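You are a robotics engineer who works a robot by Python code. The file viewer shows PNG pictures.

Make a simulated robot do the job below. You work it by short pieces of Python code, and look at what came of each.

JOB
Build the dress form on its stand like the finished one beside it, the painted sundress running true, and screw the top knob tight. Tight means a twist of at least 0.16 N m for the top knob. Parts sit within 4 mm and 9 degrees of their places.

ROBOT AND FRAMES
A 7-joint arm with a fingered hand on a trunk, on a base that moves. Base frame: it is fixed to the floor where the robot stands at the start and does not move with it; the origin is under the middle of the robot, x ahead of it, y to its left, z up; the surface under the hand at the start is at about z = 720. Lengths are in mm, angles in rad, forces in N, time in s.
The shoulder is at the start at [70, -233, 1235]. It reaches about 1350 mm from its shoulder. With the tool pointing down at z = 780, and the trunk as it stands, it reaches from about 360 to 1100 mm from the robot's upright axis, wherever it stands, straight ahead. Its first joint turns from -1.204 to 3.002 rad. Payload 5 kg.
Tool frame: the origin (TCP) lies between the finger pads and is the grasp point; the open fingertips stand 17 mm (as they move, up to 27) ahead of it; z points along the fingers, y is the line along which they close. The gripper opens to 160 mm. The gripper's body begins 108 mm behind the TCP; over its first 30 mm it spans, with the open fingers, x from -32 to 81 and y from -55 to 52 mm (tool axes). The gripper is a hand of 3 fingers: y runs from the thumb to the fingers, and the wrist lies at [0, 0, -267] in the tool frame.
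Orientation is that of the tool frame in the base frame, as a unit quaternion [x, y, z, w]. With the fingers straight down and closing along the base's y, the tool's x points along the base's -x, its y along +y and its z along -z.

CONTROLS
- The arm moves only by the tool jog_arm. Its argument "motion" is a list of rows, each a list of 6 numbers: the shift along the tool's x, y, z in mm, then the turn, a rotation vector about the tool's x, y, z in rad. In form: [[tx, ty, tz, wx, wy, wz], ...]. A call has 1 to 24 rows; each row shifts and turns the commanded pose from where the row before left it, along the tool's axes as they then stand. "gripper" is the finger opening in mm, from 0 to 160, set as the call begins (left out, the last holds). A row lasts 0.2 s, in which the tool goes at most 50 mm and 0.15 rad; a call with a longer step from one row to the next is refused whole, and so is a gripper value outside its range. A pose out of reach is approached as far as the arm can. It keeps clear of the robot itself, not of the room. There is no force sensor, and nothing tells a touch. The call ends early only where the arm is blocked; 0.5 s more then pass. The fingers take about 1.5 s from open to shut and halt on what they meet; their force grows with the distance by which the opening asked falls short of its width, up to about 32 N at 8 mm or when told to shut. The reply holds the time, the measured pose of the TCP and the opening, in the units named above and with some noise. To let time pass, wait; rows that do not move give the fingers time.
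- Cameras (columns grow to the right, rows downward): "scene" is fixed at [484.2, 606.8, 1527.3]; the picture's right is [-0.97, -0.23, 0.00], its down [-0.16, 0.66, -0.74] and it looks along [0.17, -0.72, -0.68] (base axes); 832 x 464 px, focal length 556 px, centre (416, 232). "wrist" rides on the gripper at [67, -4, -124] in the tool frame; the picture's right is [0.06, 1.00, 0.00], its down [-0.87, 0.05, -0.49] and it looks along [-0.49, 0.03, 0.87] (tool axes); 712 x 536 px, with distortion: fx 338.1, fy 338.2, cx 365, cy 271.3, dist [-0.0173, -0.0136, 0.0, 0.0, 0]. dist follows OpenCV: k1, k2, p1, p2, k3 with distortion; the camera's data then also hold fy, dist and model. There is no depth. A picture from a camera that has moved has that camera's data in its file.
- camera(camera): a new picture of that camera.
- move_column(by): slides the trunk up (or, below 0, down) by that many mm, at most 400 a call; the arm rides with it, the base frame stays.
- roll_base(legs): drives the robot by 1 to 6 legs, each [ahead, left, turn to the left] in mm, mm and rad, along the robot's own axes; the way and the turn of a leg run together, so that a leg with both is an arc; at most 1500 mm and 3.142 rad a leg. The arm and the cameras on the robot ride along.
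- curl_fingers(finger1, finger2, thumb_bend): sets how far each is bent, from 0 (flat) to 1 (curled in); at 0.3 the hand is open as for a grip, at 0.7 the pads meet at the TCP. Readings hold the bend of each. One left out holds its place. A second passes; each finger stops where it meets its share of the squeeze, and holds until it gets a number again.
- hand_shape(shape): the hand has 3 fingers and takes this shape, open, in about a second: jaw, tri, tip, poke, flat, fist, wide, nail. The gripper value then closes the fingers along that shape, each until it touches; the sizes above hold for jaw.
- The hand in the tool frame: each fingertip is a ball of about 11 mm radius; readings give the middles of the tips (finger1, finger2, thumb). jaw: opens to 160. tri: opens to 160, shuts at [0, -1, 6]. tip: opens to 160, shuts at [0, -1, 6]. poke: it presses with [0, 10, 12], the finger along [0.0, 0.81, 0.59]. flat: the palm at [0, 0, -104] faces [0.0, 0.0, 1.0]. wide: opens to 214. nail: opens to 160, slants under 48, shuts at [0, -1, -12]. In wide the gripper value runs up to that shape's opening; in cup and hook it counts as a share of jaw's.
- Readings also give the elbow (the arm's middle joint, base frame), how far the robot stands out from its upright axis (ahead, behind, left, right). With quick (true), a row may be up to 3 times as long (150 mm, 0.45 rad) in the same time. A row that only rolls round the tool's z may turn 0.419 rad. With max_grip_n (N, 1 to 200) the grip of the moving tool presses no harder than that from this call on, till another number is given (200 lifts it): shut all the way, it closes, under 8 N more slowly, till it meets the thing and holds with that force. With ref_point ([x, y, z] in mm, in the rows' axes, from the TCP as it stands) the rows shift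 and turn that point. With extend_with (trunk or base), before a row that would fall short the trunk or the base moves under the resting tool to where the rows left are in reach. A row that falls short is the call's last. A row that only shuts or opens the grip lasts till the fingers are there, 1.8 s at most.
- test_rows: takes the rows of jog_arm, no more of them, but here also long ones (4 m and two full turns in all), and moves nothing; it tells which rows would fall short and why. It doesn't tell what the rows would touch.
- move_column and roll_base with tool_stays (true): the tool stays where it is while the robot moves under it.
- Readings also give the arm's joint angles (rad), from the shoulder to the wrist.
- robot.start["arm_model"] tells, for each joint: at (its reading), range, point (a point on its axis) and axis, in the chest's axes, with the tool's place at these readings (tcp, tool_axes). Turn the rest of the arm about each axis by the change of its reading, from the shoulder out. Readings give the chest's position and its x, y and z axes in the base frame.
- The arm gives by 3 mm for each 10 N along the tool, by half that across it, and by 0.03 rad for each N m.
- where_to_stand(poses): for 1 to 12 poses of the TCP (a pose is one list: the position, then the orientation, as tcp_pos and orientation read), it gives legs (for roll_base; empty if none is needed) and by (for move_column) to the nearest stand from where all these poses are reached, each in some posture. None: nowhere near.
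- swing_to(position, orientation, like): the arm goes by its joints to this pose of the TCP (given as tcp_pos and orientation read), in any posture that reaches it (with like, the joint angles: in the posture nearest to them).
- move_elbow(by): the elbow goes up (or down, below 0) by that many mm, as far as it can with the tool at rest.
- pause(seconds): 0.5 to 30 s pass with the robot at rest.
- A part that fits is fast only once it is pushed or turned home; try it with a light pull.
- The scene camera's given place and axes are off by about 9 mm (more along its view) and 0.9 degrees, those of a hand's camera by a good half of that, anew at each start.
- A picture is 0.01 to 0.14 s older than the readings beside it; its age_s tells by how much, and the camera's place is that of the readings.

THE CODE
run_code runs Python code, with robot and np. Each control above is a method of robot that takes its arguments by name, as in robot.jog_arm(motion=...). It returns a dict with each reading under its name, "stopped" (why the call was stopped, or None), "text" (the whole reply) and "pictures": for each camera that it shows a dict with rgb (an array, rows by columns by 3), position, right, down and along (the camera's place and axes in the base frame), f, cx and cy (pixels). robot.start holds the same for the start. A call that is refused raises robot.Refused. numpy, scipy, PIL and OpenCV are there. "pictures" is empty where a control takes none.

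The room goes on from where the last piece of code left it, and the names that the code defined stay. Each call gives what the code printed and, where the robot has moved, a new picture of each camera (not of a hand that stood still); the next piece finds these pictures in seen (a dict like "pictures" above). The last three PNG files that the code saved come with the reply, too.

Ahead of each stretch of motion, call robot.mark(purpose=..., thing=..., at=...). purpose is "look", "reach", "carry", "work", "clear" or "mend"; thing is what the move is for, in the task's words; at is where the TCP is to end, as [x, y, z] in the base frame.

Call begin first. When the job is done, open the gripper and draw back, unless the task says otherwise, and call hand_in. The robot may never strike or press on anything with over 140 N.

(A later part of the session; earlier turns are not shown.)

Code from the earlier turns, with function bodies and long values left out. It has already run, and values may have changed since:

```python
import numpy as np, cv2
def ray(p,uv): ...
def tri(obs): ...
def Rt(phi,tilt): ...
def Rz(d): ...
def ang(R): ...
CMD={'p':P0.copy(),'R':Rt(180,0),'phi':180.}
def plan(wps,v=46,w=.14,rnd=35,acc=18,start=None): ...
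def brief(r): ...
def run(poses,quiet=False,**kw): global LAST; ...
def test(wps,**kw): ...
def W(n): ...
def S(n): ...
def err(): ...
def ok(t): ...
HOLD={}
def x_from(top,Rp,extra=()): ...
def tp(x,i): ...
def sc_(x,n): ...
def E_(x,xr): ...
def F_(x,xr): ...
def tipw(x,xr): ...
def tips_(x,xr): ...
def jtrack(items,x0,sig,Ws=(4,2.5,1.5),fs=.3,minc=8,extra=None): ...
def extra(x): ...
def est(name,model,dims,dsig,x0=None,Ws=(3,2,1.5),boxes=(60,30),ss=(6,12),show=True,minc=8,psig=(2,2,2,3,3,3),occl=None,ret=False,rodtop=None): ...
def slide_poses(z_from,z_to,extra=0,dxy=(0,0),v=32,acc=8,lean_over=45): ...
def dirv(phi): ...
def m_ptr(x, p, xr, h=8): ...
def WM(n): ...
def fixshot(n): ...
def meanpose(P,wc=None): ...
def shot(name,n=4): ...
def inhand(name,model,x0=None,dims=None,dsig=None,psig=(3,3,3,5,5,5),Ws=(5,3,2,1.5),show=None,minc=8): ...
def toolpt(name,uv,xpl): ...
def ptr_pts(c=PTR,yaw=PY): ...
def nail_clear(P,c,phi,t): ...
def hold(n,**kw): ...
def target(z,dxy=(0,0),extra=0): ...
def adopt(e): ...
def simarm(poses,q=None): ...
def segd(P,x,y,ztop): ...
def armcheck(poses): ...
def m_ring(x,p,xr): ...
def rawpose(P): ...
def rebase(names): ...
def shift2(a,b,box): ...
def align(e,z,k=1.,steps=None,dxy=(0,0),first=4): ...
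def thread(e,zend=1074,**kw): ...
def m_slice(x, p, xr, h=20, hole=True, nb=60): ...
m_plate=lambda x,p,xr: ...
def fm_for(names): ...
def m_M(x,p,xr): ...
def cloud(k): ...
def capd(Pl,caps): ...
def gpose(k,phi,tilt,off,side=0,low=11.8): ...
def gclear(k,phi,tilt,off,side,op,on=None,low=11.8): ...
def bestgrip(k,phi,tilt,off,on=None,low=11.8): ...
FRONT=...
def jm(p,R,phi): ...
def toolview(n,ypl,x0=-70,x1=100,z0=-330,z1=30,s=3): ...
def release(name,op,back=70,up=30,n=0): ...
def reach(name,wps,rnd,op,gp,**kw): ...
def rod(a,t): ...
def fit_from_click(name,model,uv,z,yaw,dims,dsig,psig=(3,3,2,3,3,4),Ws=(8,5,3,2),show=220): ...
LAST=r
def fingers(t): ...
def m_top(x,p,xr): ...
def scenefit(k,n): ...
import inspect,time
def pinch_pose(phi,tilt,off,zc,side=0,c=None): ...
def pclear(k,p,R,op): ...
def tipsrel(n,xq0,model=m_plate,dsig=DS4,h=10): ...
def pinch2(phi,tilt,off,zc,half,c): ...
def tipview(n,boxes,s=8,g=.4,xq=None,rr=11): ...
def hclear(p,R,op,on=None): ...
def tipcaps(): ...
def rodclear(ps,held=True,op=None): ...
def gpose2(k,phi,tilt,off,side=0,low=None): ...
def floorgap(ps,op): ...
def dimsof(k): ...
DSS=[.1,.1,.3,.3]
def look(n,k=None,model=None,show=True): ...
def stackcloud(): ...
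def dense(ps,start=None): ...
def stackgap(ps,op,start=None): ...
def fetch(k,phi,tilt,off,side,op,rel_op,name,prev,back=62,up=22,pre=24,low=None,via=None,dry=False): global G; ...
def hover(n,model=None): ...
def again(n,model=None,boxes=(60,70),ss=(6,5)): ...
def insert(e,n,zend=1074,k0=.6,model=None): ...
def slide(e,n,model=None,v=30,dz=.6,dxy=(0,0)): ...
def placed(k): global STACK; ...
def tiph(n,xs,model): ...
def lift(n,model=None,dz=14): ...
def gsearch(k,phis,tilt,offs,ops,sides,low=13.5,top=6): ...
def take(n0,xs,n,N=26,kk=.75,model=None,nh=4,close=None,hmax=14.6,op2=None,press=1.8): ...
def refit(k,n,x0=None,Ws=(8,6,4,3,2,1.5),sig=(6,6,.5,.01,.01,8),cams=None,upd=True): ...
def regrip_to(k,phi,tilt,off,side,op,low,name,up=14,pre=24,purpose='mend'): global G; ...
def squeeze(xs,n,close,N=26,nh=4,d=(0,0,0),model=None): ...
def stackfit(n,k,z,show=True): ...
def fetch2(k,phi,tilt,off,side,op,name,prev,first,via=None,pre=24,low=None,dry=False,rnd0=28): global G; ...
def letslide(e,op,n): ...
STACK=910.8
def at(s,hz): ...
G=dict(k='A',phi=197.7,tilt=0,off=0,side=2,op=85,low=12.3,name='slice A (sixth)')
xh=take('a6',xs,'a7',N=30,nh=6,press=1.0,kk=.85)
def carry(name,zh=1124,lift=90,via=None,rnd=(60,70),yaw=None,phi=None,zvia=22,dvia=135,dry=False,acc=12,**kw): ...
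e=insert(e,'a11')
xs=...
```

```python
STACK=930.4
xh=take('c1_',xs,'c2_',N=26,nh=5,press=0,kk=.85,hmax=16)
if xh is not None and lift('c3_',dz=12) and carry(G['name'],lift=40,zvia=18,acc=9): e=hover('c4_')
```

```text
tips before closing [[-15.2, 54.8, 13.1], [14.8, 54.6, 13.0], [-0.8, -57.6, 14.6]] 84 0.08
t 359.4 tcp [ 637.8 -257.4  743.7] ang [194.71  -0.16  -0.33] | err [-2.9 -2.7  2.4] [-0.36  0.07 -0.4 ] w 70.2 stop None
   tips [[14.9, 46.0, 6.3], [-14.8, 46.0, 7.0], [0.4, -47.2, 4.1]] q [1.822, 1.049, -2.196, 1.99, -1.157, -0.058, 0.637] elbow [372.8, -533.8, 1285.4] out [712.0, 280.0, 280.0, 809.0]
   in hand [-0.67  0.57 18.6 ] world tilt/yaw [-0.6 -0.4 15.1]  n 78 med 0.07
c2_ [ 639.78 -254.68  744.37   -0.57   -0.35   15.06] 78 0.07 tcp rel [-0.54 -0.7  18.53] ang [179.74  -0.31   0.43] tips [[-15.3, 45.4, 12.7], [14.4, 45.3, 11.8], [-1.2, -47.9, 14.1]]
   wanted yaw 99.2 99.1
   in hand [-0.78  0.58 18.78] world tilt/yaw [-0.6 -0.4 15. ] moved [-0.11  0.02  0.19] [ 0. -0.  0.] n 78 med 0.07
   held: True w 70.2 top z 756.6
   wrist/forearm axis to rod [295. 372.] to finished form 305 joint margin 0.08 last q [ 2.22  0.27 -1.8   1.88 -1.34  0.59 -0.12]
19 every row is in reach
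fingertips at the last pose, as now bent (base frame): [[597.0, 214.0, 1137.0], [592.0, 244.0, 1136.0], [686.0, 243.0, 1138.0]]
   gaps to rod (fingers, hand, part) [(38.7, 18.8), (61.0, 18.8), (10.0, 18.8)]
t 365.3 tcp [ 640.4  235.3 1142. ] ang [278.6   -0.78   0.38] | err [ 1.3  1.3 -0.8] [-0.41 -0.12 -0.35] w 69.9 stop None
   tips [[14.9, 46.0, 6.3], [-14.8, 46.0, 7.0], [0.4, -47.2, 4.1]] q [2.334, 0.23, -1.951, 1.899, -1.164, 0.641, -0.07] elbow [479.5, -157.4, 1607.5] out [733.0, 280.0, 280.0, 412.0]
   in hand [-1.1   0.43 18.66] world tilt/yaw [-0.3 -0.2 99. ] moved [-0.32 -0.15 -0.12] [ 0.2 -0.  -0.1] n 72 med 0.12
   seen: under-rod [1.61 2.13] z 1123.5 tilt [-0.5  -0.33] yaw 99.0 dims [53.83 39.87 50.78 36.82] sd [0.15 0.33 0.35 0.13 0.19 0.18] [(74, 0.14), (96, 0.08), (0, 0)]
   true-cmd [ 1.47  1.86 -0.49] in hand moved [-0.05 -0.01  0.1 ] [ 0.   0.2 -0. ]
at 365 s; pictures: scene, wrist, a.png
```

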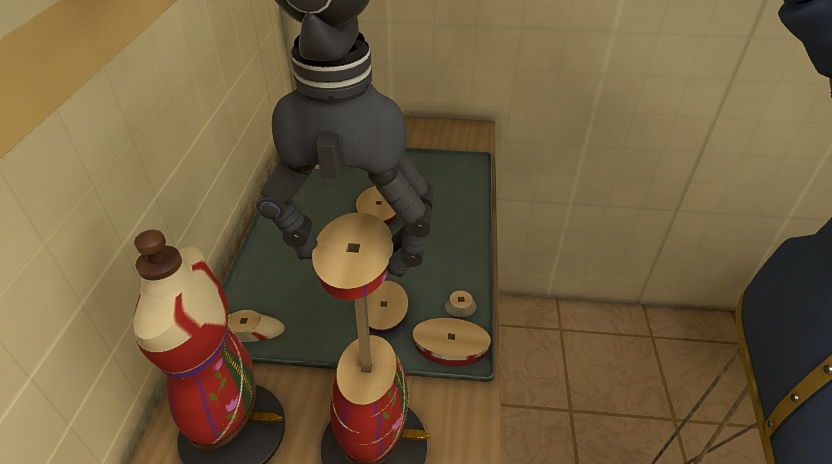

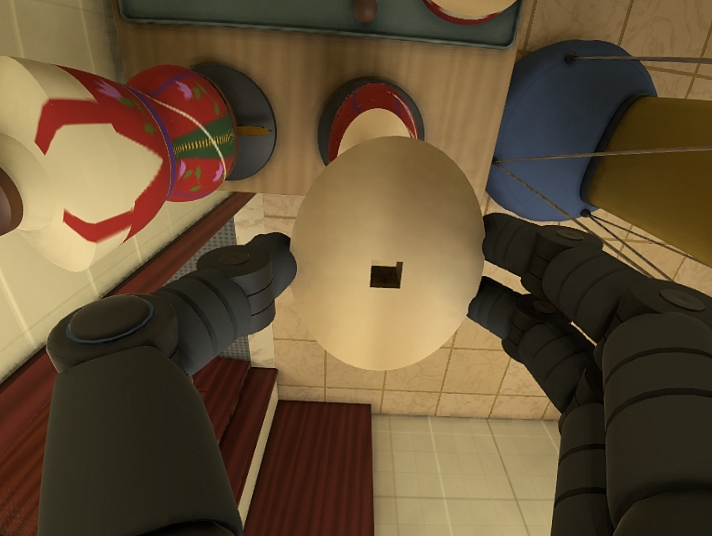

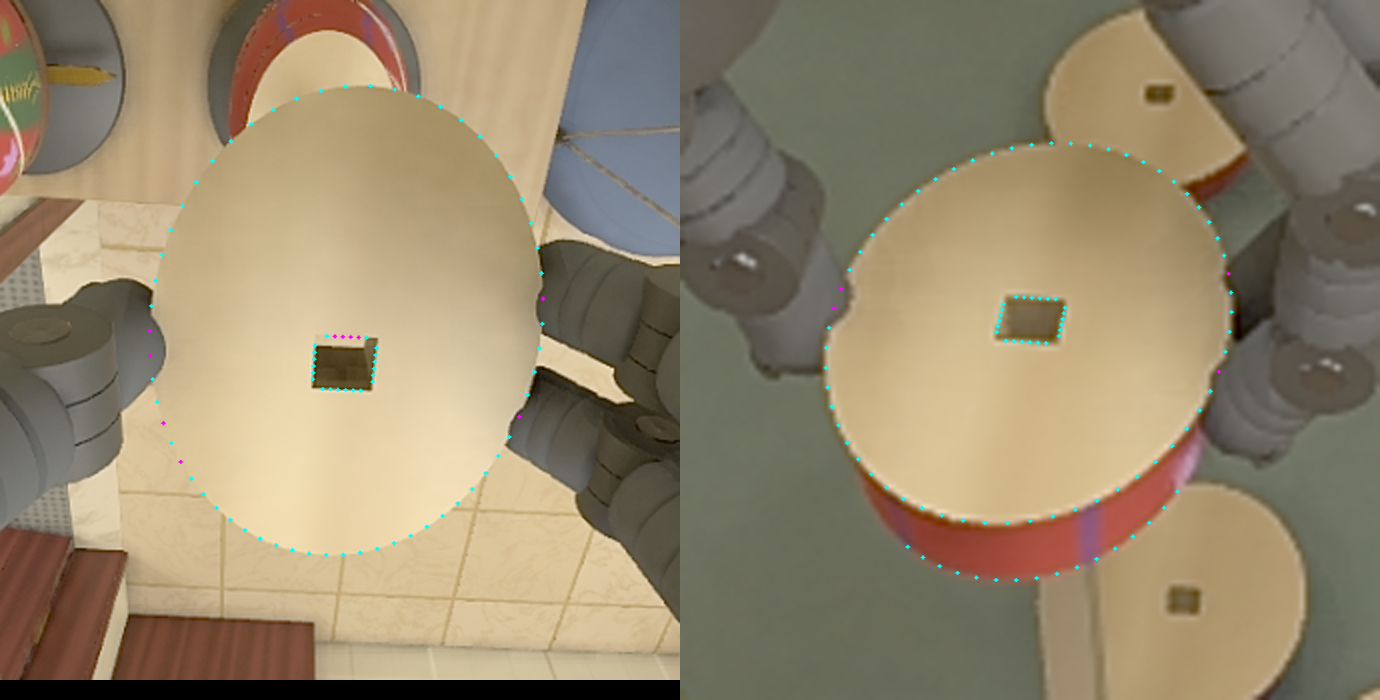

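```python
FRONT['G']=8.9
e=insert(e,'c5_')
if e.get('on'):
    xt=letslide(e,100,'c6_')
    if abs(xt[2]-STACK-20)<2.5:
        placed('C'); _=refit('I','c6_',cams=[S('c6_')],sig=(4,4,.01,.01,.01,4),Ws=(4,3,2,1.5),upd=False)
        gsearch('I',(99,),0,(0,),(98,100),(-1,0,1),top=3)
        first=(CMD['p']+dirv(279)*80+[0,0,6],CMD['R'],CMD['phi'])
        if fetch2('I',99,0,0,0,100,'slice I (belt)','slice C',first,None,low=13.0): xs=look('i1_',show=False)
```

```text
seen: under-rod [-0.27  1.48] z 1103.7 tilt [-0.14  0.41] yaw 99.1 dims [53.85 39.87 50.84 36.85] sd [0.15 0.33 0.36 0.14 0.2  0.18] [(77, 0.14), (93, 0.08), (0, 0)]
   true-cmd [ 0.74  2.64 -0.57] in hand moved [0.01 0.05 0.02] [-0.2 -0.  -0. ]
   seen: under-rod [0.34 0.02] z 1102.5 tilt [ 0.08 -0.06] yaw 99.0 dims [53.84 39.85 50.77 36.83] sd [0.15 0.33 0.36 0.14 0.2  0.18] [(75, 0.13), (93, 0.06), (0, 0)]
   true-cmd [ 0.96  2.23 -0.67] in hand moved [-0.02 -0.02  0.  ] [ 0.1 -0.   0.1]
t 368.9 tcp [ 638.5  233.6 1091.7] ang [278.92  -0.29   0.51] | err [ 0.2  1.9 -1.6] [-0.23  0.09 -0.34] w 69.8 stop None
   tips [[15.9, 44.8, 6.1], [-14.8, 46.0, 7.0], [0.4, -47.2, 4.1]] q [2.272, 0.237, -1.972, 1.941, -1.126, 0.56, -0.038] elbow [502.5, -160.4, 1580.4] out [731.0, 280.0, 280.0, 417.0]
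   seen: under-rod [-0.29 -0.09] z 1073.6 tilt [0.1  0.32] yaw 99.3 dims [53.84 39.89 50.67 36.8 ] sd [0.15 0.32 0.38 0.15 0.23 0.19] [(75, 0.16), (92, 0.12), (0, 0)]
   true-cmd [ 0.22  1.51 -0.77] in hand moved [-0.18 -0.29  0.21] [-0.3 -0.3  0. ]
   on the rod: True
t 371.7 tcp [ 639.9  232.7 1017.9] ang [278.92  -0.29   0.51] | err [1.6 1.  0.1] [-0.23  0.09 -0.34] w 97.7 stop None
   tips [[14.7, 60.5, 5.9], [-14.7, 60.2, 6.7], [0.4, -61.5, 4.9]] q [2.183, 0.223, -2.011, 1.97, -1.084, 0.445, -0.007] elbow [530.1, -152.7, 1540.7] out [735.0, 280.0, 280.0, 414.0]
   top of C [638.25 234.65 950.19   0.08  -0.37  97.13] 159 0.11
I [695.29 -20.84 744.46  -0.    -0.    99.82  57.94  44.62  53.69  39.84] moved [ 0.  -0.   0.8] 63 0.13
(4.5, 99, 0, 98, 0, 4.8, {'E': 24.7, 'N': 44.2})
(4.5, 99, 0, 100, 0, 5.7, {'E': 24.4, 'N': 43.3})
(4.48, 99, 0, 98, -1, 5.8, {'E': 24.3, 'N': 43.3})
   grip gaps {'I': 6.8, 'E': 23.8, 'N': 42.2}
   wrist/forearm axis to rod [165. 212.] to finished form 237 joint margin 0.3 last q [ 1.77  0.64 -2.09  1.94 -1.14  0.    2.67]
   rows 27 gaps to rod [[(41.6, 0.0), (5.8, 0.0)], [(40.5, 0.0), (5.8, 0.0)]] to tray things (13.0, 'I', 26) to stack -1
   every row is in reach
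NOT RUN
at 372 s; pictures: scene, wrist, a.png
```

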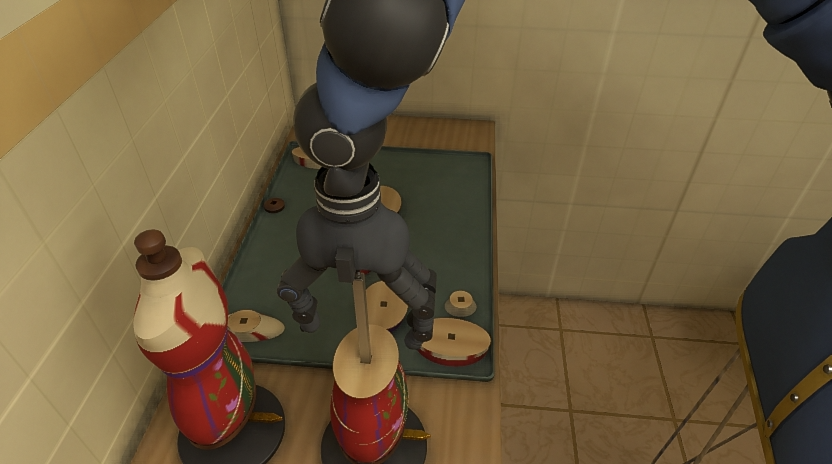

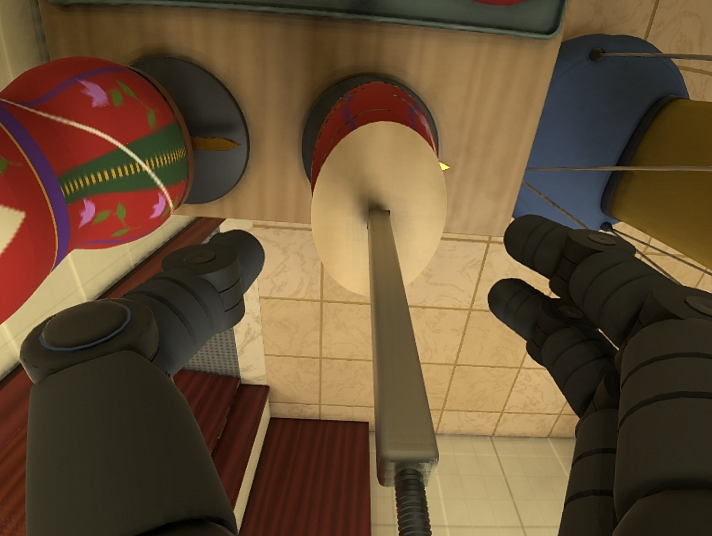

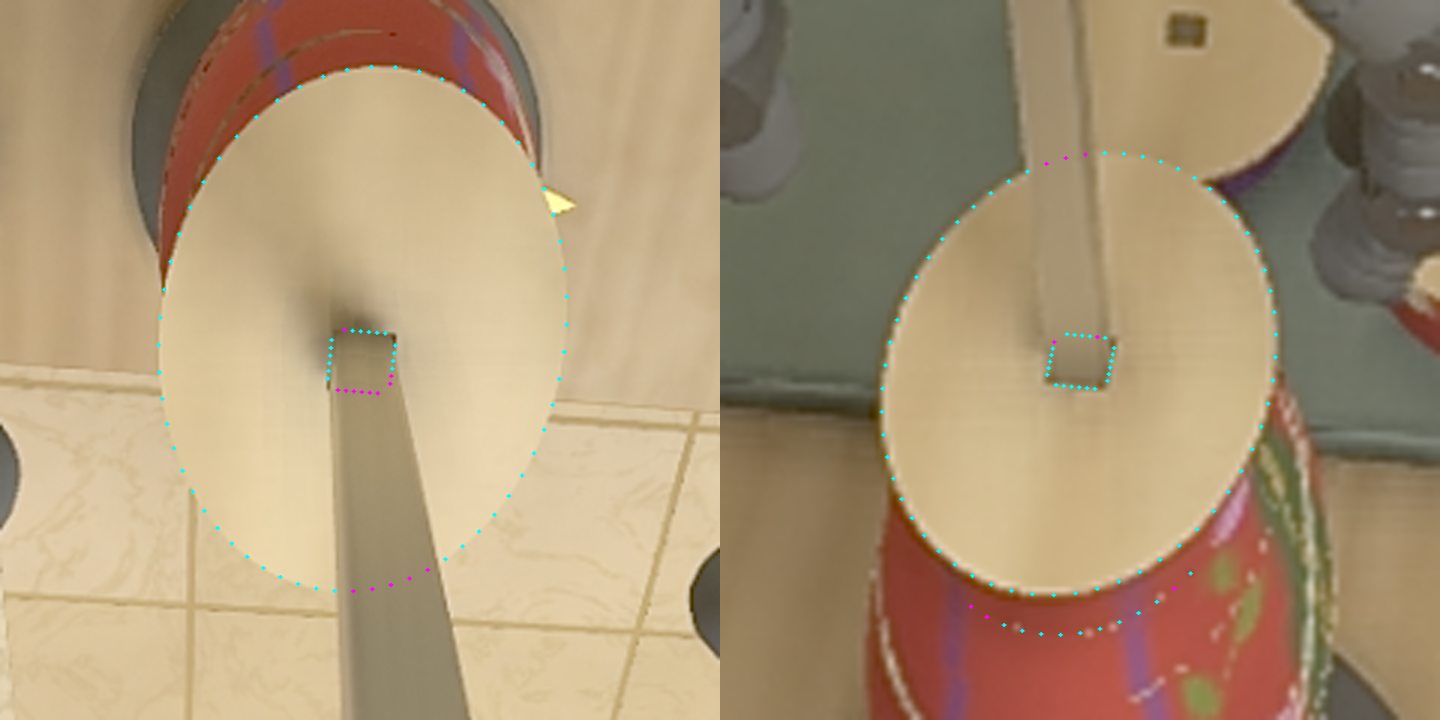

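```python
STACK=950.3
first=(CMD['p']+dirv(279)*80+[0,0,6],Rt(270,0),270); via=[(np.array([674.,55,965]),Rt(205,0),205)]
if fetch2('I',99,0,0,0,100,'slice I (belt)','slice C',first,via,low=13.0,rnd0=40): xs=look('i1_',show=False)
```

```text
grip gaps {'I': 6.8, 'E': 23.8, 'N': 42.2}
   wrist/forearm axis to rod [171. 226.] to finished form 237 joint margin 0.3 last q [ 1.77  0.64 -2.1   1.94 -1.13  0.01  2.67]
   rows 26 gaps to rod [[(41.7, 0.0), (5.8, 0.0)], [(40.5, 0.0), (5.8, 0.0)]] to tray things (13.0, 'I', 25) to stack 39
   every row is in reach
t 378.0 tcp [694.2 -20.3 768. ] ang [98.6   0.47 -0.2 ] | err [-1.   0.5  0.4] [-0.5   0.12 -0.4 ] w 98.7 stop None
   tips [[14.7, 60.5, 5.9], [-14.7, 60.2, 6.7], [0.4, -61.5, 4.9]] q [1.765, 0.635, -2.087, 1.939, -1.155, 0.0, 2.683] elbow [535.2, -368.6, 1311.2] out [787.0, 280.0, 280.0, 640.0]
   seen [695.1  -19.6  744.11   0.     0.11  98.89  57.89  44.56  53.72  39.89] shift [-0.15  1.2  -0.35] 84 0.1 pose-cmd [-0.53 -0.01  0.5 ]
at 378 s; pictures: scene, wrist
```

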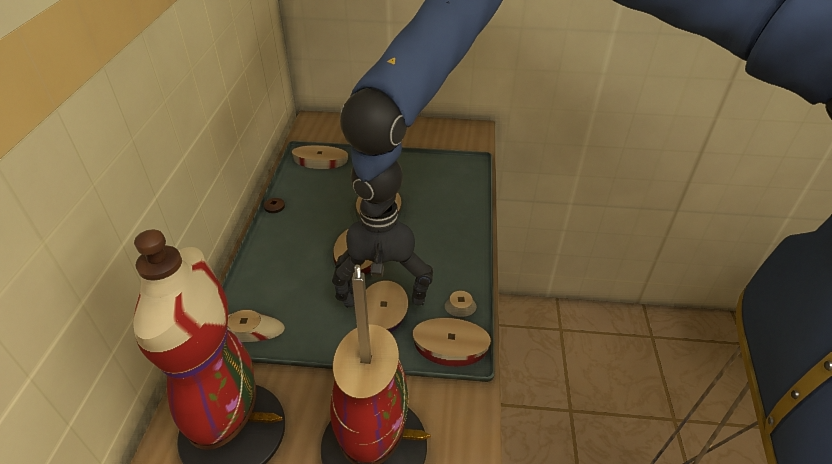

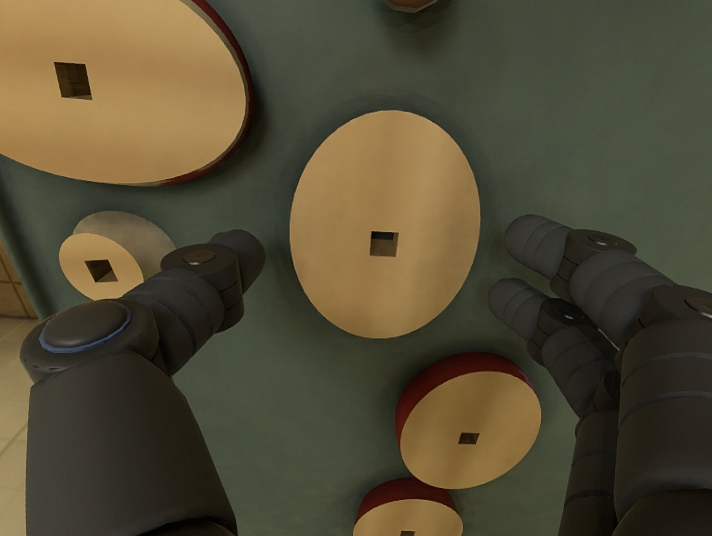

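```python
xh=take('i1_',xs,'i2_',N=26,nh=5,press=0,kk=.85,hmax=16)
if xh is not None and lift('i3_',dz=12) and carry(G['name'],lift=50,zvia=18,acc=10,phi=279): e=hover('i4_')
```

```text
tips before closing [[15.0, -60.6, 12.8], [-15.0, -60.2, 13.0], [0.2, 61.4, 14.0]] 84 0.1
t 381.9 tcp [695.1 -19.6 744.2] ang [98.76  0.47 -0.2 ] | err [-0.5 -0.   1.4] [-0.5   0.12 -0.24] w 78.1 stop None
   tips [[15.2, 49.3, 5.7], [-15.2, 48.8, 7.1], [0.0, -51.9, 5.3]] q [1.738, 0.623, -2.105, 1.922, -1.127, -0.023, 2.676] elbow [539.5, -362.0, 1297.0] out [784.0, 280.0, 280.0, 634.0]
   in hand [-0.17 -0.55 18.09] world tilt/yaw [-0.1  0.8 99.2]  n 78 med 0.1
i2_ [695.07 -20.24 745.19  -0.11   0.81  99.18] 78 0.09 tcp rel [ 0.28 -0.33 18.02] ang [359.61   0.48   0.75] tips [[15.1, -49.8, 12.8], [-15.3, -49.1, 11.7], [0.6, 51.5, 12.0]]
   wanted yaw 279.2 279.2
   in hand [-0.26 -0.54 18.23] world tilt/yaw [-0.1  0.8 99.2] moved [-0.08  0.01  0.14] [ 0. -0. -0.] n 78 med 0.1
   held: True w 78.1 top z 757.3
   wrist/forearm axis to rod [232. 258.] to finished form 289 joint margin 0.21 last q [ 2.32  0.25 -1.93  1.91 -1.16  0.64 -0.07]
24 every row is in reach
fingertips at the last pose, as now bent (base frame): [[593.0, 214.0, 1136.0], [588.0, 244.0, 1135.0], [690.0, 244.0, 1136.0]]
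   gaps to rod (fingers, hand, part) [(41.6, 27.8), (49.9, 17.2), (10.0, 27.8)]
t 389.6 tcp [ 639.7  236.6 1141. ] ang [278.6   -0.03   0.73] | err [ 1.6  2.5 -1.2] [-0.47 -0.12 -0.18] w 71.2 stop None
   tips [[14.9, 44.3, 5.6], [-14.8, 46.3, 5.7], [-0.6, -48.3, 3.9]] q [2.327, 0.239, -1.948, 1.902, -1.155, 0.642, -0.063] elbow [484.3, -160.6, 1602.8] out [732.0, 280.0, 280.0, 417.0]
   in hand [ 5.04 -0.57 14.5 ] world tilt/yaw [-16.1  -2.9 -81.9] moved [ 5.29 -0.03 -3.73] [ 0.6 16.   1.1] n 17 med 0.11
   seen: under-rod [ 5.16 -2.82] z 1127.6 tilt [-13.37 -10.02] yaw -87.6 dims [57.87 44.6  53.72 39.89] sd [0.2  0.37 0.38 0.35 0.46 0.48] [(21, 0.16), (51, 0.57), (0, 0)]
   true-cmd [ 1.02  2.01 -0.79] in hand moved [-0.01 -3.29 -0.73] [ 8.9 -2.1  4.4]
at 390 s; pictures: scene, wrist, a.png
```

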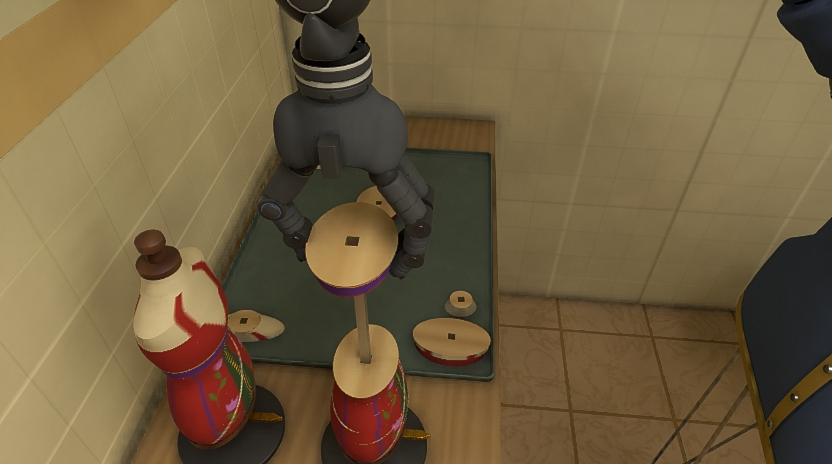

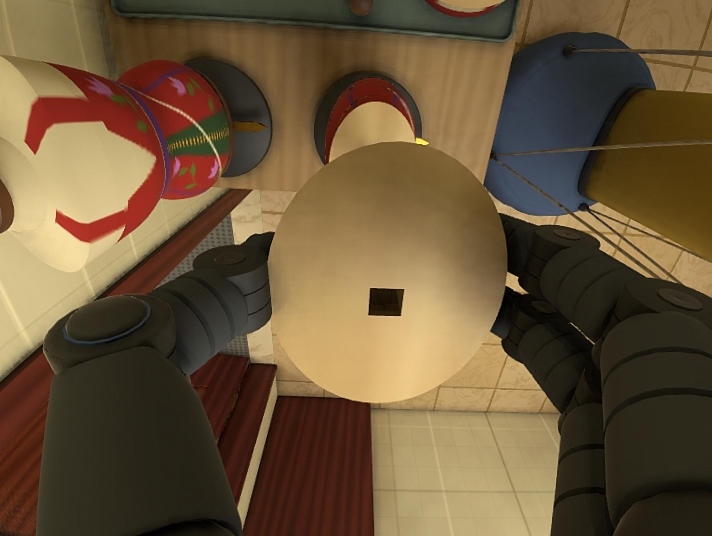

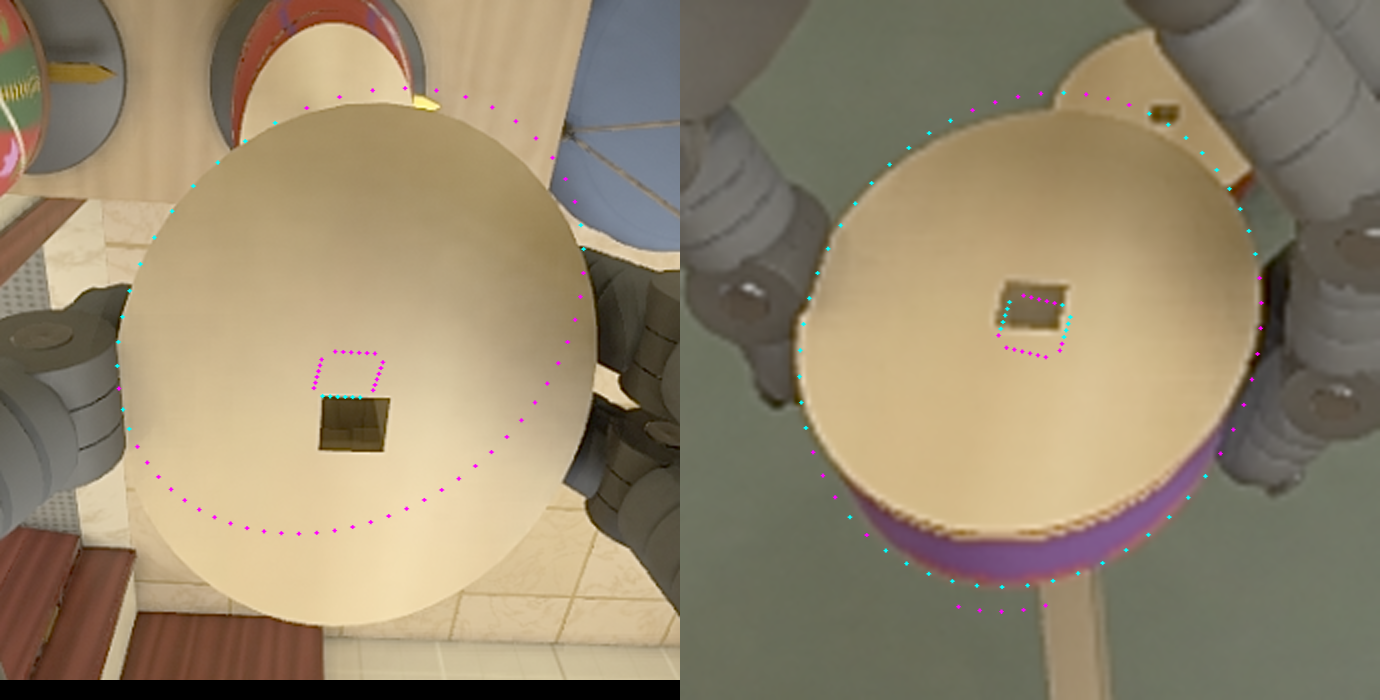

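```python
w=W('i4_'); s=S('i4_'); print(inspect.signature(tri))
def tri2(c1,u1,c2,u2):
    A=np.zeros((3,3)); b=np.zeros(3)
    for c,u in ((c1,u1),(c2,u2)):
        d=np.array(ray(c,np.array([u],float))).reshape(-1); d/=np.linalg.norm(d); M=np.eye(3)-np.outer(d,d); A+=M; b+=M@c['position']
    return np.linalg.solve(A,b)
c=tri2(w,(386,302),s,(352.5,241)); print(c)
x0=np.r_[c,0,0,279,dimsof('I')]
xh=inhand('i4_',m_slice,x0,dsig=DSS,psig=(3,3,3,6,6,4),Ws=(10,8,5,3,2,1.5)); e=est('i4_',m_slice,dimsof('I'),DSS,boxes=(170,70),ss=(2,5)); _=tipsrel('i4_',xh,m_slice,DSS,20)
```

```text
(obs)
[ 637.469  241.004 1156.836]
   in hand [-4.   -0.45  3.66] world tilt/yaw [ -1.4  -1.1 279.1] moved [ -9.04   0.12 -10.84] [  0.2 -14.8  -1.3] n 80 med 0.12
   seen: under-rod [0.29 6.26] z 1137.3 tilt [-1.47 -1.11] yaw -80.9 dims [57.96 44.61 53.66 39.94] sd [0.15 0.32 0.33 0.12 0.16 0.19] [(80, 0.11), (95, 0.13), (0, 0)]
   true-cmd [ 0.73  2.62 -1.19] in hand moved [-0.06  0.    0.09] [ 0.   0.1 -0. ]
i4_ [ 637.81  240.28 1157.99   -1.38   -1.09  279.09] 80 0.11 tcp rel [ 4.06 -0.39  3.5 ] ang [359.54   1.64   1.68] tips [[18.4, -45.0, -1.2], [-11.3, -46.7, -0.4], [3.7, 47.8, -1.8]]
at 390 s; pictures: a.png
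```

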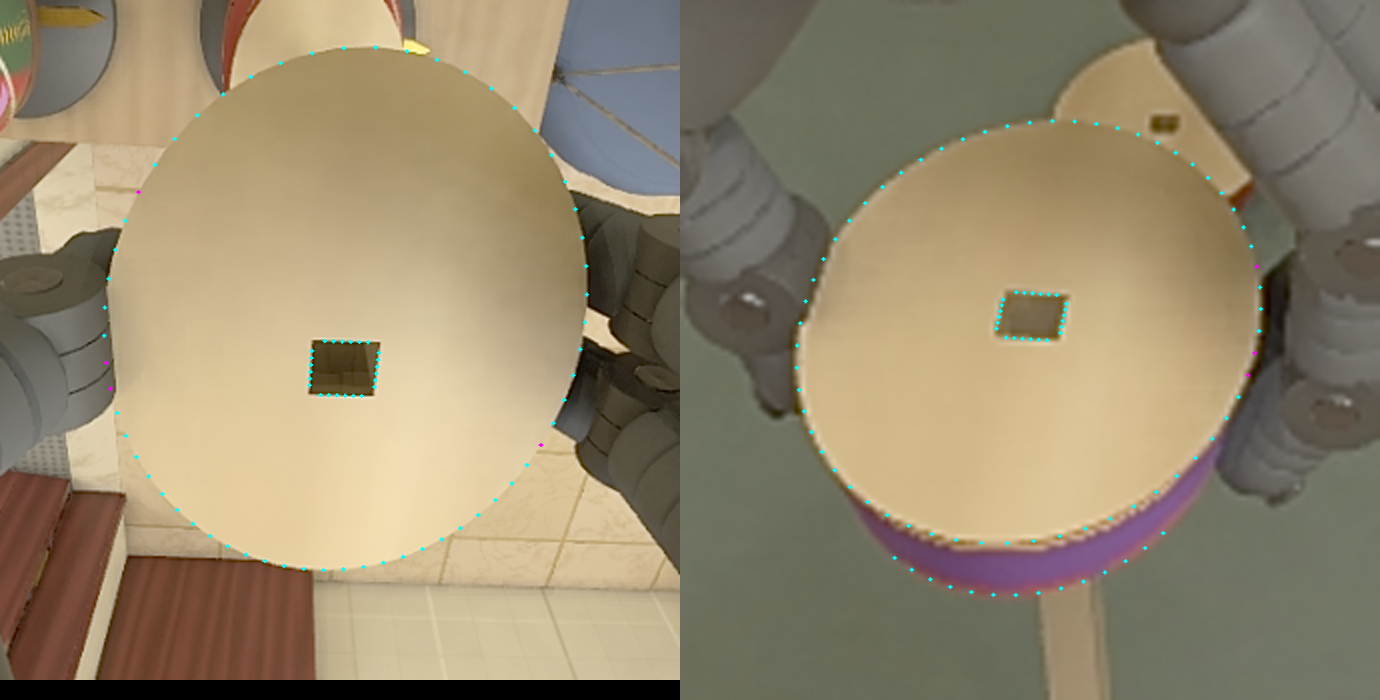

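```python
run(align(e,1122,k=.7,steps=[1133,1126,1122]),quiet=True); e=again('i5_')
e=insert(e,'i6_',k0=.85)
if e.get('on'): xt=letslide(e,110,'i7_')
```

```text
seen: under-rod [0.34 0.99] z 1122.3 tilt [0.   0.01] yaw -80.9 dims [57.95 44.62 53.67 39.99] sd [0.15 0.32 0.34 0.12 0.15 0.18] [(82, 0.11), (97, 0.13), (0, 0)]
   true-cmd [ 0.85  2.81 -0.46] in hand moved [-0.02  0.    0.03] [-0. -0.  0.]
   seen: under-rod [ 0.13 -0.44] z 1104.5 tilt [-0.05  0.07] yaw -80.9 dims [57.95 44.59 53.57 39.97] sd [0.14 0.32 0.35 0.12 0.16 0.18] [(81, 0.11), (98, 0.11), (0, 0)]
   true-cmd [0.81 2.   0.03] in hand moved [ 0.05 -0.02 -0.1 ] [ 0.   0.1 -0. ]
t 393.5 tcp [ 638.5  229.  1078.2] ang [278.46   1.59   1.67] | err [0.6 0.2 0.7] [-0.33  0.01 -0.51] w 71.1 stop None
   tips [[14.9, 44.3, 5.6], [-14.8, 46.3, 5.7], [-0.6, -48.3, 3.9]] q [2.243, 0.262, -1.974, 1.946, -1.103, 0.552, -0.037] elbow [512.0, -175.9, 1566.6] out [733.0, 280.0, 280.0, 431.0]
   seen: under-rod [ 0.28 -0.24] z 1074.4 tilt [ 0.04 -0.  ] yaw -80.9 dims [57.94 44.62 53.46 39.89] sd [0.14 0.31 0.37 0.13 0.19 0.22] [(82, 0.14), (93, 0.17), (0, 0)]
   true-cmd [1.   1.27 0.48] in hand moved [-0.11  0.06  0.08] [ 0.  -0.1 -0. ]
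   on the rod: True
t 396.5 tcp [ 639.8  231.1 1017.4] ang [278.46   1.75   1.66] | err [1.9 2.3 1. ] [-0.17  0.02 -0.51] w 111.9 stop None
   tips [[15.0, 66.5, 7.0], [-14.1, 66.4, 6.2], [0.1, -67.6, 5.5]] q [2.171, 0.251, -2.007, 1.969, -1.066, 0.459, -0.014] elbow [531.8, -170.8, 1536.1] out [738.0, 280.0, 280.0, 427.0]
   top of I [638.27 234.34 970.48  -0.17   0.23  96.97] 147 0.22
at 397 s; pictures: scene, wrist, a.png
```

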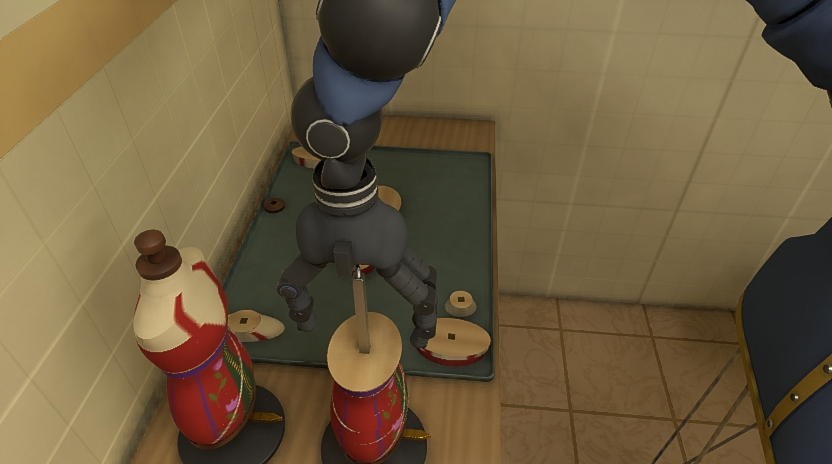

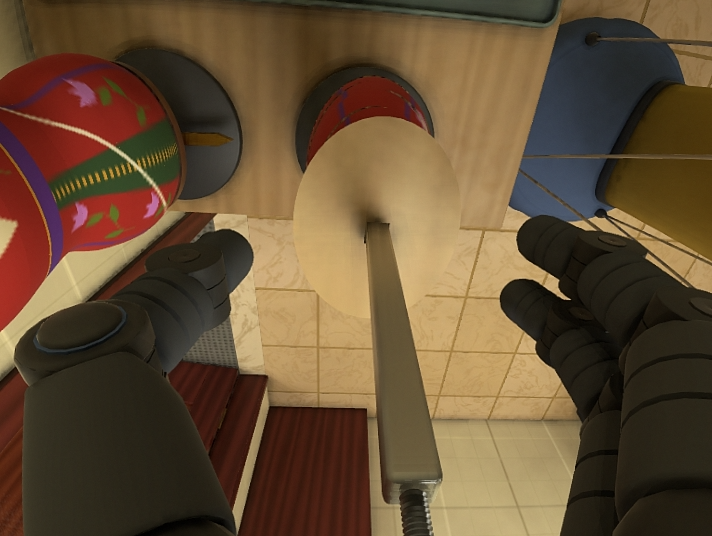

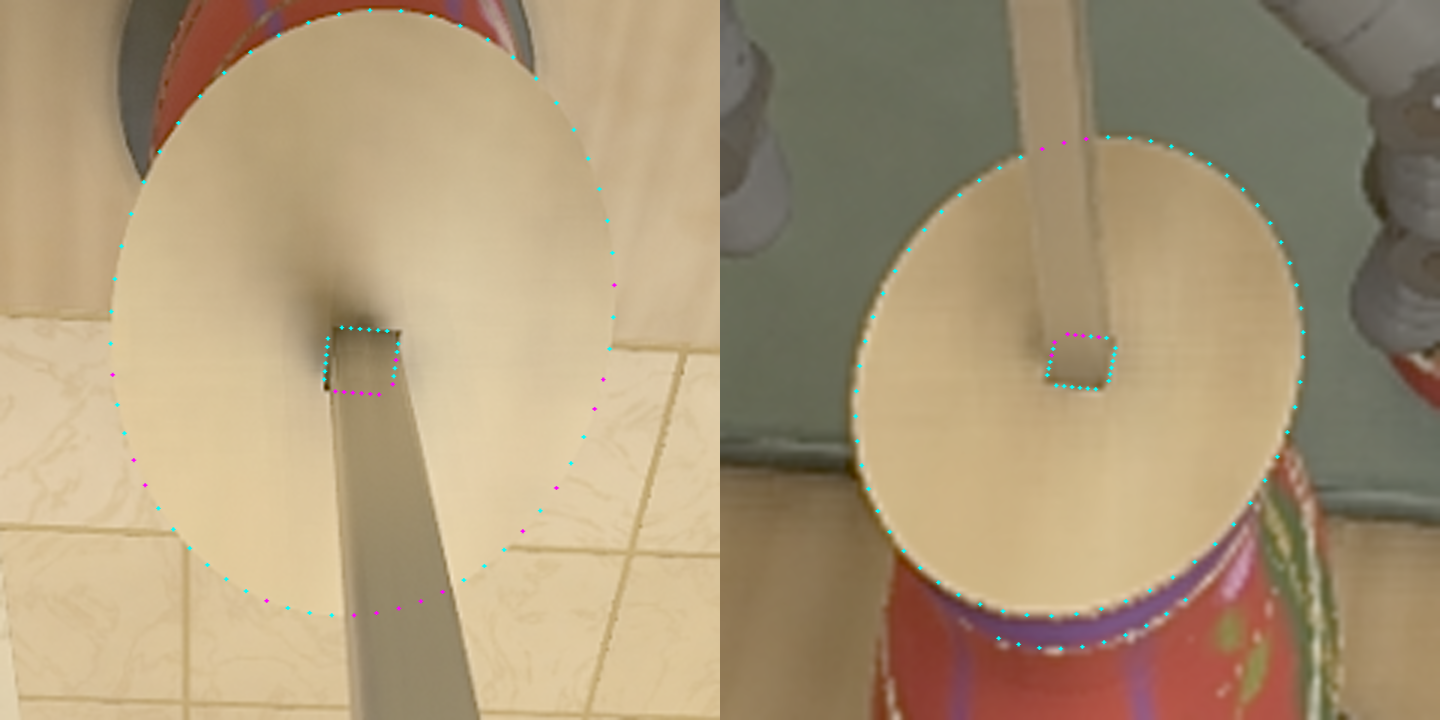

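```python
placed('I'); STACK=970.4
first=(CMD['p']+dirv(279)*80+[0,0,6],Rt(270,0),270)
if fetch2('G',98.9,0,0,0,110,'slice G (ninth)','slice I',first,None,low=13.0,rnd0=40): xs=look('g1_',show=False)
```

```text
grip gaps {'G': 6.6, 'H': 61.3}
   wrist/forearm axis to rod [171. 259.] to finished form 234 joint margin 0.29 last q [ 1.82  0.9  -2.21  1.61 -1.12  0.14  2.11]
   rows 26 gaps to rod [[(46.0, 0.0), (4.8, 0.0)], [(47.0, 0.0), (4.8, 0.0)]] to tray things (13.0, 'G', 25) to stack 31
   every row is in reach
t 402.8 tcp [ 780.2 -300.   771.4] ang [98.27  0.4  -0.11] | err [-4.6 -1.6  3.8] [-0.41  0.05 -0.62] w 112.0 stop None
   tips [[15.0, 66.5, 7.0], [-14.1, 66.4, 6.2], [-0.5, -67.9, 5.2]] q [1.834, 0.902, -2.208, 1.627, -1.138, 0.129, 2.128] elbow [438.2, -484.5, 1310.0] out [875.0, 280.0, 280.0, 761.0]
   seen [ 786.67 -296.69  743.02    0.11    0.01   98.68   62.03   49.57   57.91   44.6 ] shift [ 1.85  1.71 -1.44] 84 0.1 pose-cmd [-2.37 -1.29  2.17]
at 403 s; pictures: scene, wrist
```

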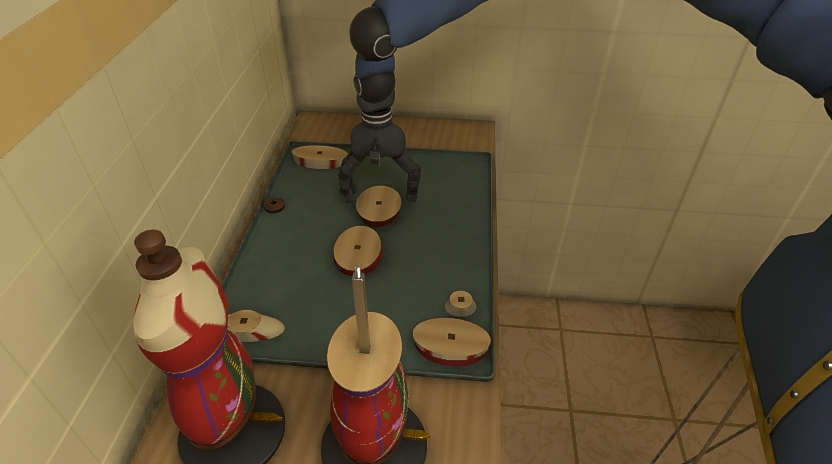

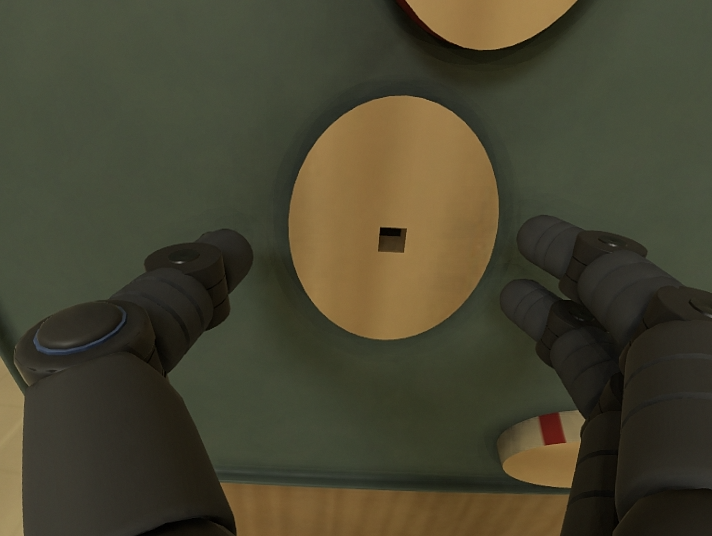

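```python
xh=take('g1_',xs,'g2_',N=12,nh=5,press=0,kk=.9,hmax=16)
if xh is not None and lift('g3_',dz=12) and carry(G['name'],lift=40,zvia=18,acc=10,phi=279): e=hover('g4_')
```

```text
tips before closing [[14.3, -67.4, 12.7], [-15.7, -67.1, 12.8], [-0.0, 67.1, 13.6]] 84 0.08
t 407.2 tcp [ 786.2 -298.7  742.2] ang [98.44  0.32 -0.02] | err [-2.6 -3.2  2. ] [-0.32 -0.03 -0.46] w 89.1 stop None
   tips [[15.8, 53.0, 5.6], [-14.7, 53.8, 5.9], [0.6, -60.1, 3.2]] q [1.766, 0.899, -2.154, 1.597, -1.143, 0.099, 2.11] elbow [441.8, -482.4, 1280.7] out [877.0, 280.0, 280.0, 758.0]
   in hand [ 0.46 -1.77 18.21] world tilt/yaw [ 0.3  0.3 98.7]  n 79 med 0.12
g2_ [ 785.61 -297.47  744.08    0.26    0.27   98.7 ] 79 0.12 tcp rel [-0.32 -1.69 18.16] ang [359.82   0.59   0.25] tips [[15.3, -54.8, 12.6], [-15.2, -55.5, 12.6], [0.4, 58.4, 14.7]]
   wanted yaw 279.2 279.2
   in hand [ 0.45 -1.77 18.28] world tilt/yaw [ 0.4  0.3 98.7] moved [-0.02  0.    0.07] [-0.   0.1  0. ] n 78 med 0.11
   held: True w 89.1 top z 755.7
   wrist/forearm axis to rod [294. 375.] to finished form 307 joint margin 0.14 last q [ 2.29  0.26 -1.88  1.9  -1.22  0.62 -0.09]
24 every row is in reach
fingertips at the last pose, as now bent (base frame): [[587.0, 214.0, 1136.0], [582.0, 244.0, 1136.0], [697.0, 246.0, 1137.0]]
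   gaps to rod (fingers, hand, part) [(47.6, 27.8), (59.8, 27.8), (10.0, 27.8)]
t 415.2 tcp [ 639.6  238.3 1140.9] ang [278.44   0.26   0.22] | err [ 3.   3.9 -1.4] [-0.46 -0.09 -0.6 ] w 86.3 stop None
   tips [[14.9, 51.5, 6.5], [-14.6, 52.4, 6.3], [0.1, -58.2, 4.7]] q [2.334, 0.243, -1.944, 1.904, -1.154, 0.642, -0.058] elbow [479.1, -162.6, 1602.9] out [734.0, 280.0, 280.0, 418.0]
   in hand [-1.15 -3.62 11.84] world tilt/yaw [ -0.1  -5.  -79.5] moved [-1.6  -1.86 -6.44] [ 5.   0.6 -1.9] n 78 med 0.08
   seen: under-rod [3.21 4.92] z 1129.4 tilt [-0.13 -4.93] yaw -79.5 dims [62.15 49.61 57.76 44.58] sd [0.15 0.32 0.34 0.11 0.14 0.19] [(80, 0.09), (92, 0.08), (0, 0)]
   true-cmd [ 1.6   3.15 -0.91] in hand moved [-0.08  0.01  0.13] [-0.1 -0.   0.1]
at 415 s; pictures: scene, wrist, a.png
```

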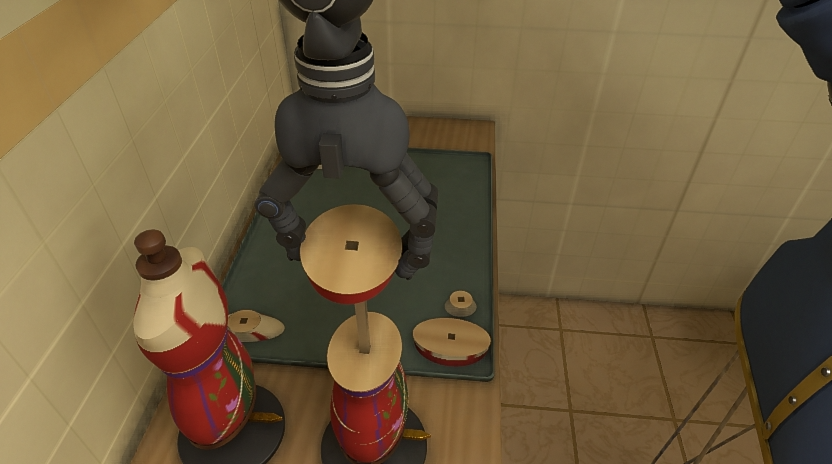

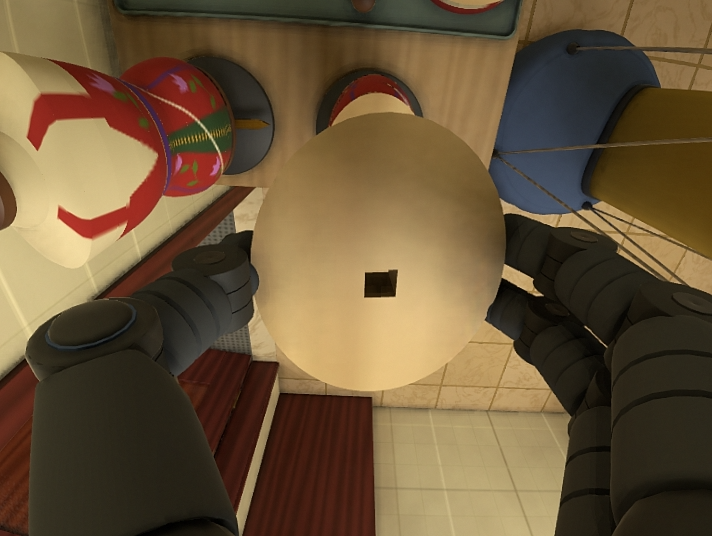

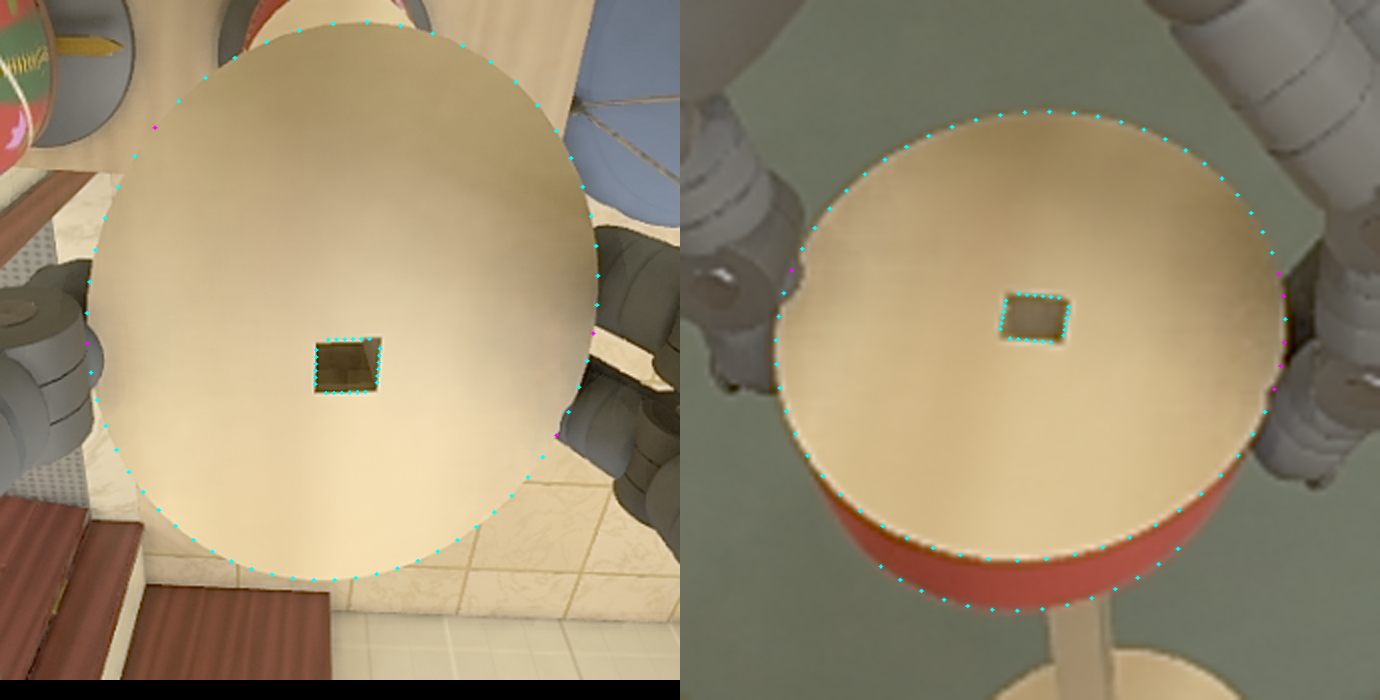

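```python
run(align(e,1122,k=.7,steps=[1127,1124,1122,1122]),quiet=True); e=again('g5_')
e=insert(e,'g6_',k0=.85)
if e.get('on'): xt=letslide(e,120,'g7_')
```

```text
seen: under-rod [0.33 0.79] z 1121.9 tilt [0.06 0.14] yaw -80.9 dims [62.13 49.63 57.78 44.59] sd [0.15 0.32 0.34 0.11 0.14 0.19] [(79, 0.11), (91, 0.07), (0, 0)]
   true-cmd [ 1.48  2.98 -0.71] in hand moved [-0.02 -0.    0.  ] [ 0. -0. -0.]
   seen: under-rod [0.08 0.43] z 1104.1 tilt [0.05 0.13] yaw -80.9 dims [62.11 49.62 57.73 44.59] sd [0.15 0.32 0.35 0.11 0.15 0.2 ] [(78, 0.11), (92, 0.07), (0, 0)]
   true-cmd [ 1.35  2.97 -0.54] in hand moved [0.01 0.01 0.  ] [-0. -0.  0.]
t 419.2 tcp [ 636.8  231.  1086.4] ang [277.18   0.79   4.82] | err [ 1.9  0.7 -0.3] [-0.48 -0.19 -0.49] w 85.8 stop None
   tips [[15.3, 50.2, 5.7], [-14.6, 52.4, 6.3], [0.1, -57.4, 5.6]] q [2.251, 0.244, -1.974, 1.906, -1.129, 0.63, -0.04] elbow [509.9, -163.7, 1568.3] out [736.0, 280.0, 280.0, 420.0]
   seen: under-rod [-0.12 -0.41] z 1074.6 tilt [-0.42  0.89] yaw -81.3 dims [62.11 49.68 57.68 44.5 ] sd [0.15 0.31 0.37 0.12 0.16 0.21] [(78, 0.13), (86, 0.12), (0, 0)]
   true-cmd [ 1.44  1.84 -0.67] in hand moved [-0.28  0.58 -0.76] [-1.2 -0.   0.4]
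   on the rod: True
t 422.0 tcp [ 635.8  232.5 1017.5] ang [277.18   0.79   4.82] | err [ 0.9  2.2 -0.4] [-0.48 -0.19 -0.49] w 120.5 stop None
   tips [[15.0, 69.5, 5.6], [-14.9, 71.9, 7.0], [0.5, -71.9, 4.4]] q [2.169, 0.234, -2.005, 1.934, -1.087, 0.525, -0.01] elbow [537.2, -162.5, 1529.3] out [738.0, 280.0, 280.0, 417.0]
   top of G [638.27 234.33 990.37  -0.15   0.35  98.26] 152 0.16
at 422 s; pictures: scene, wrist, a.png
```

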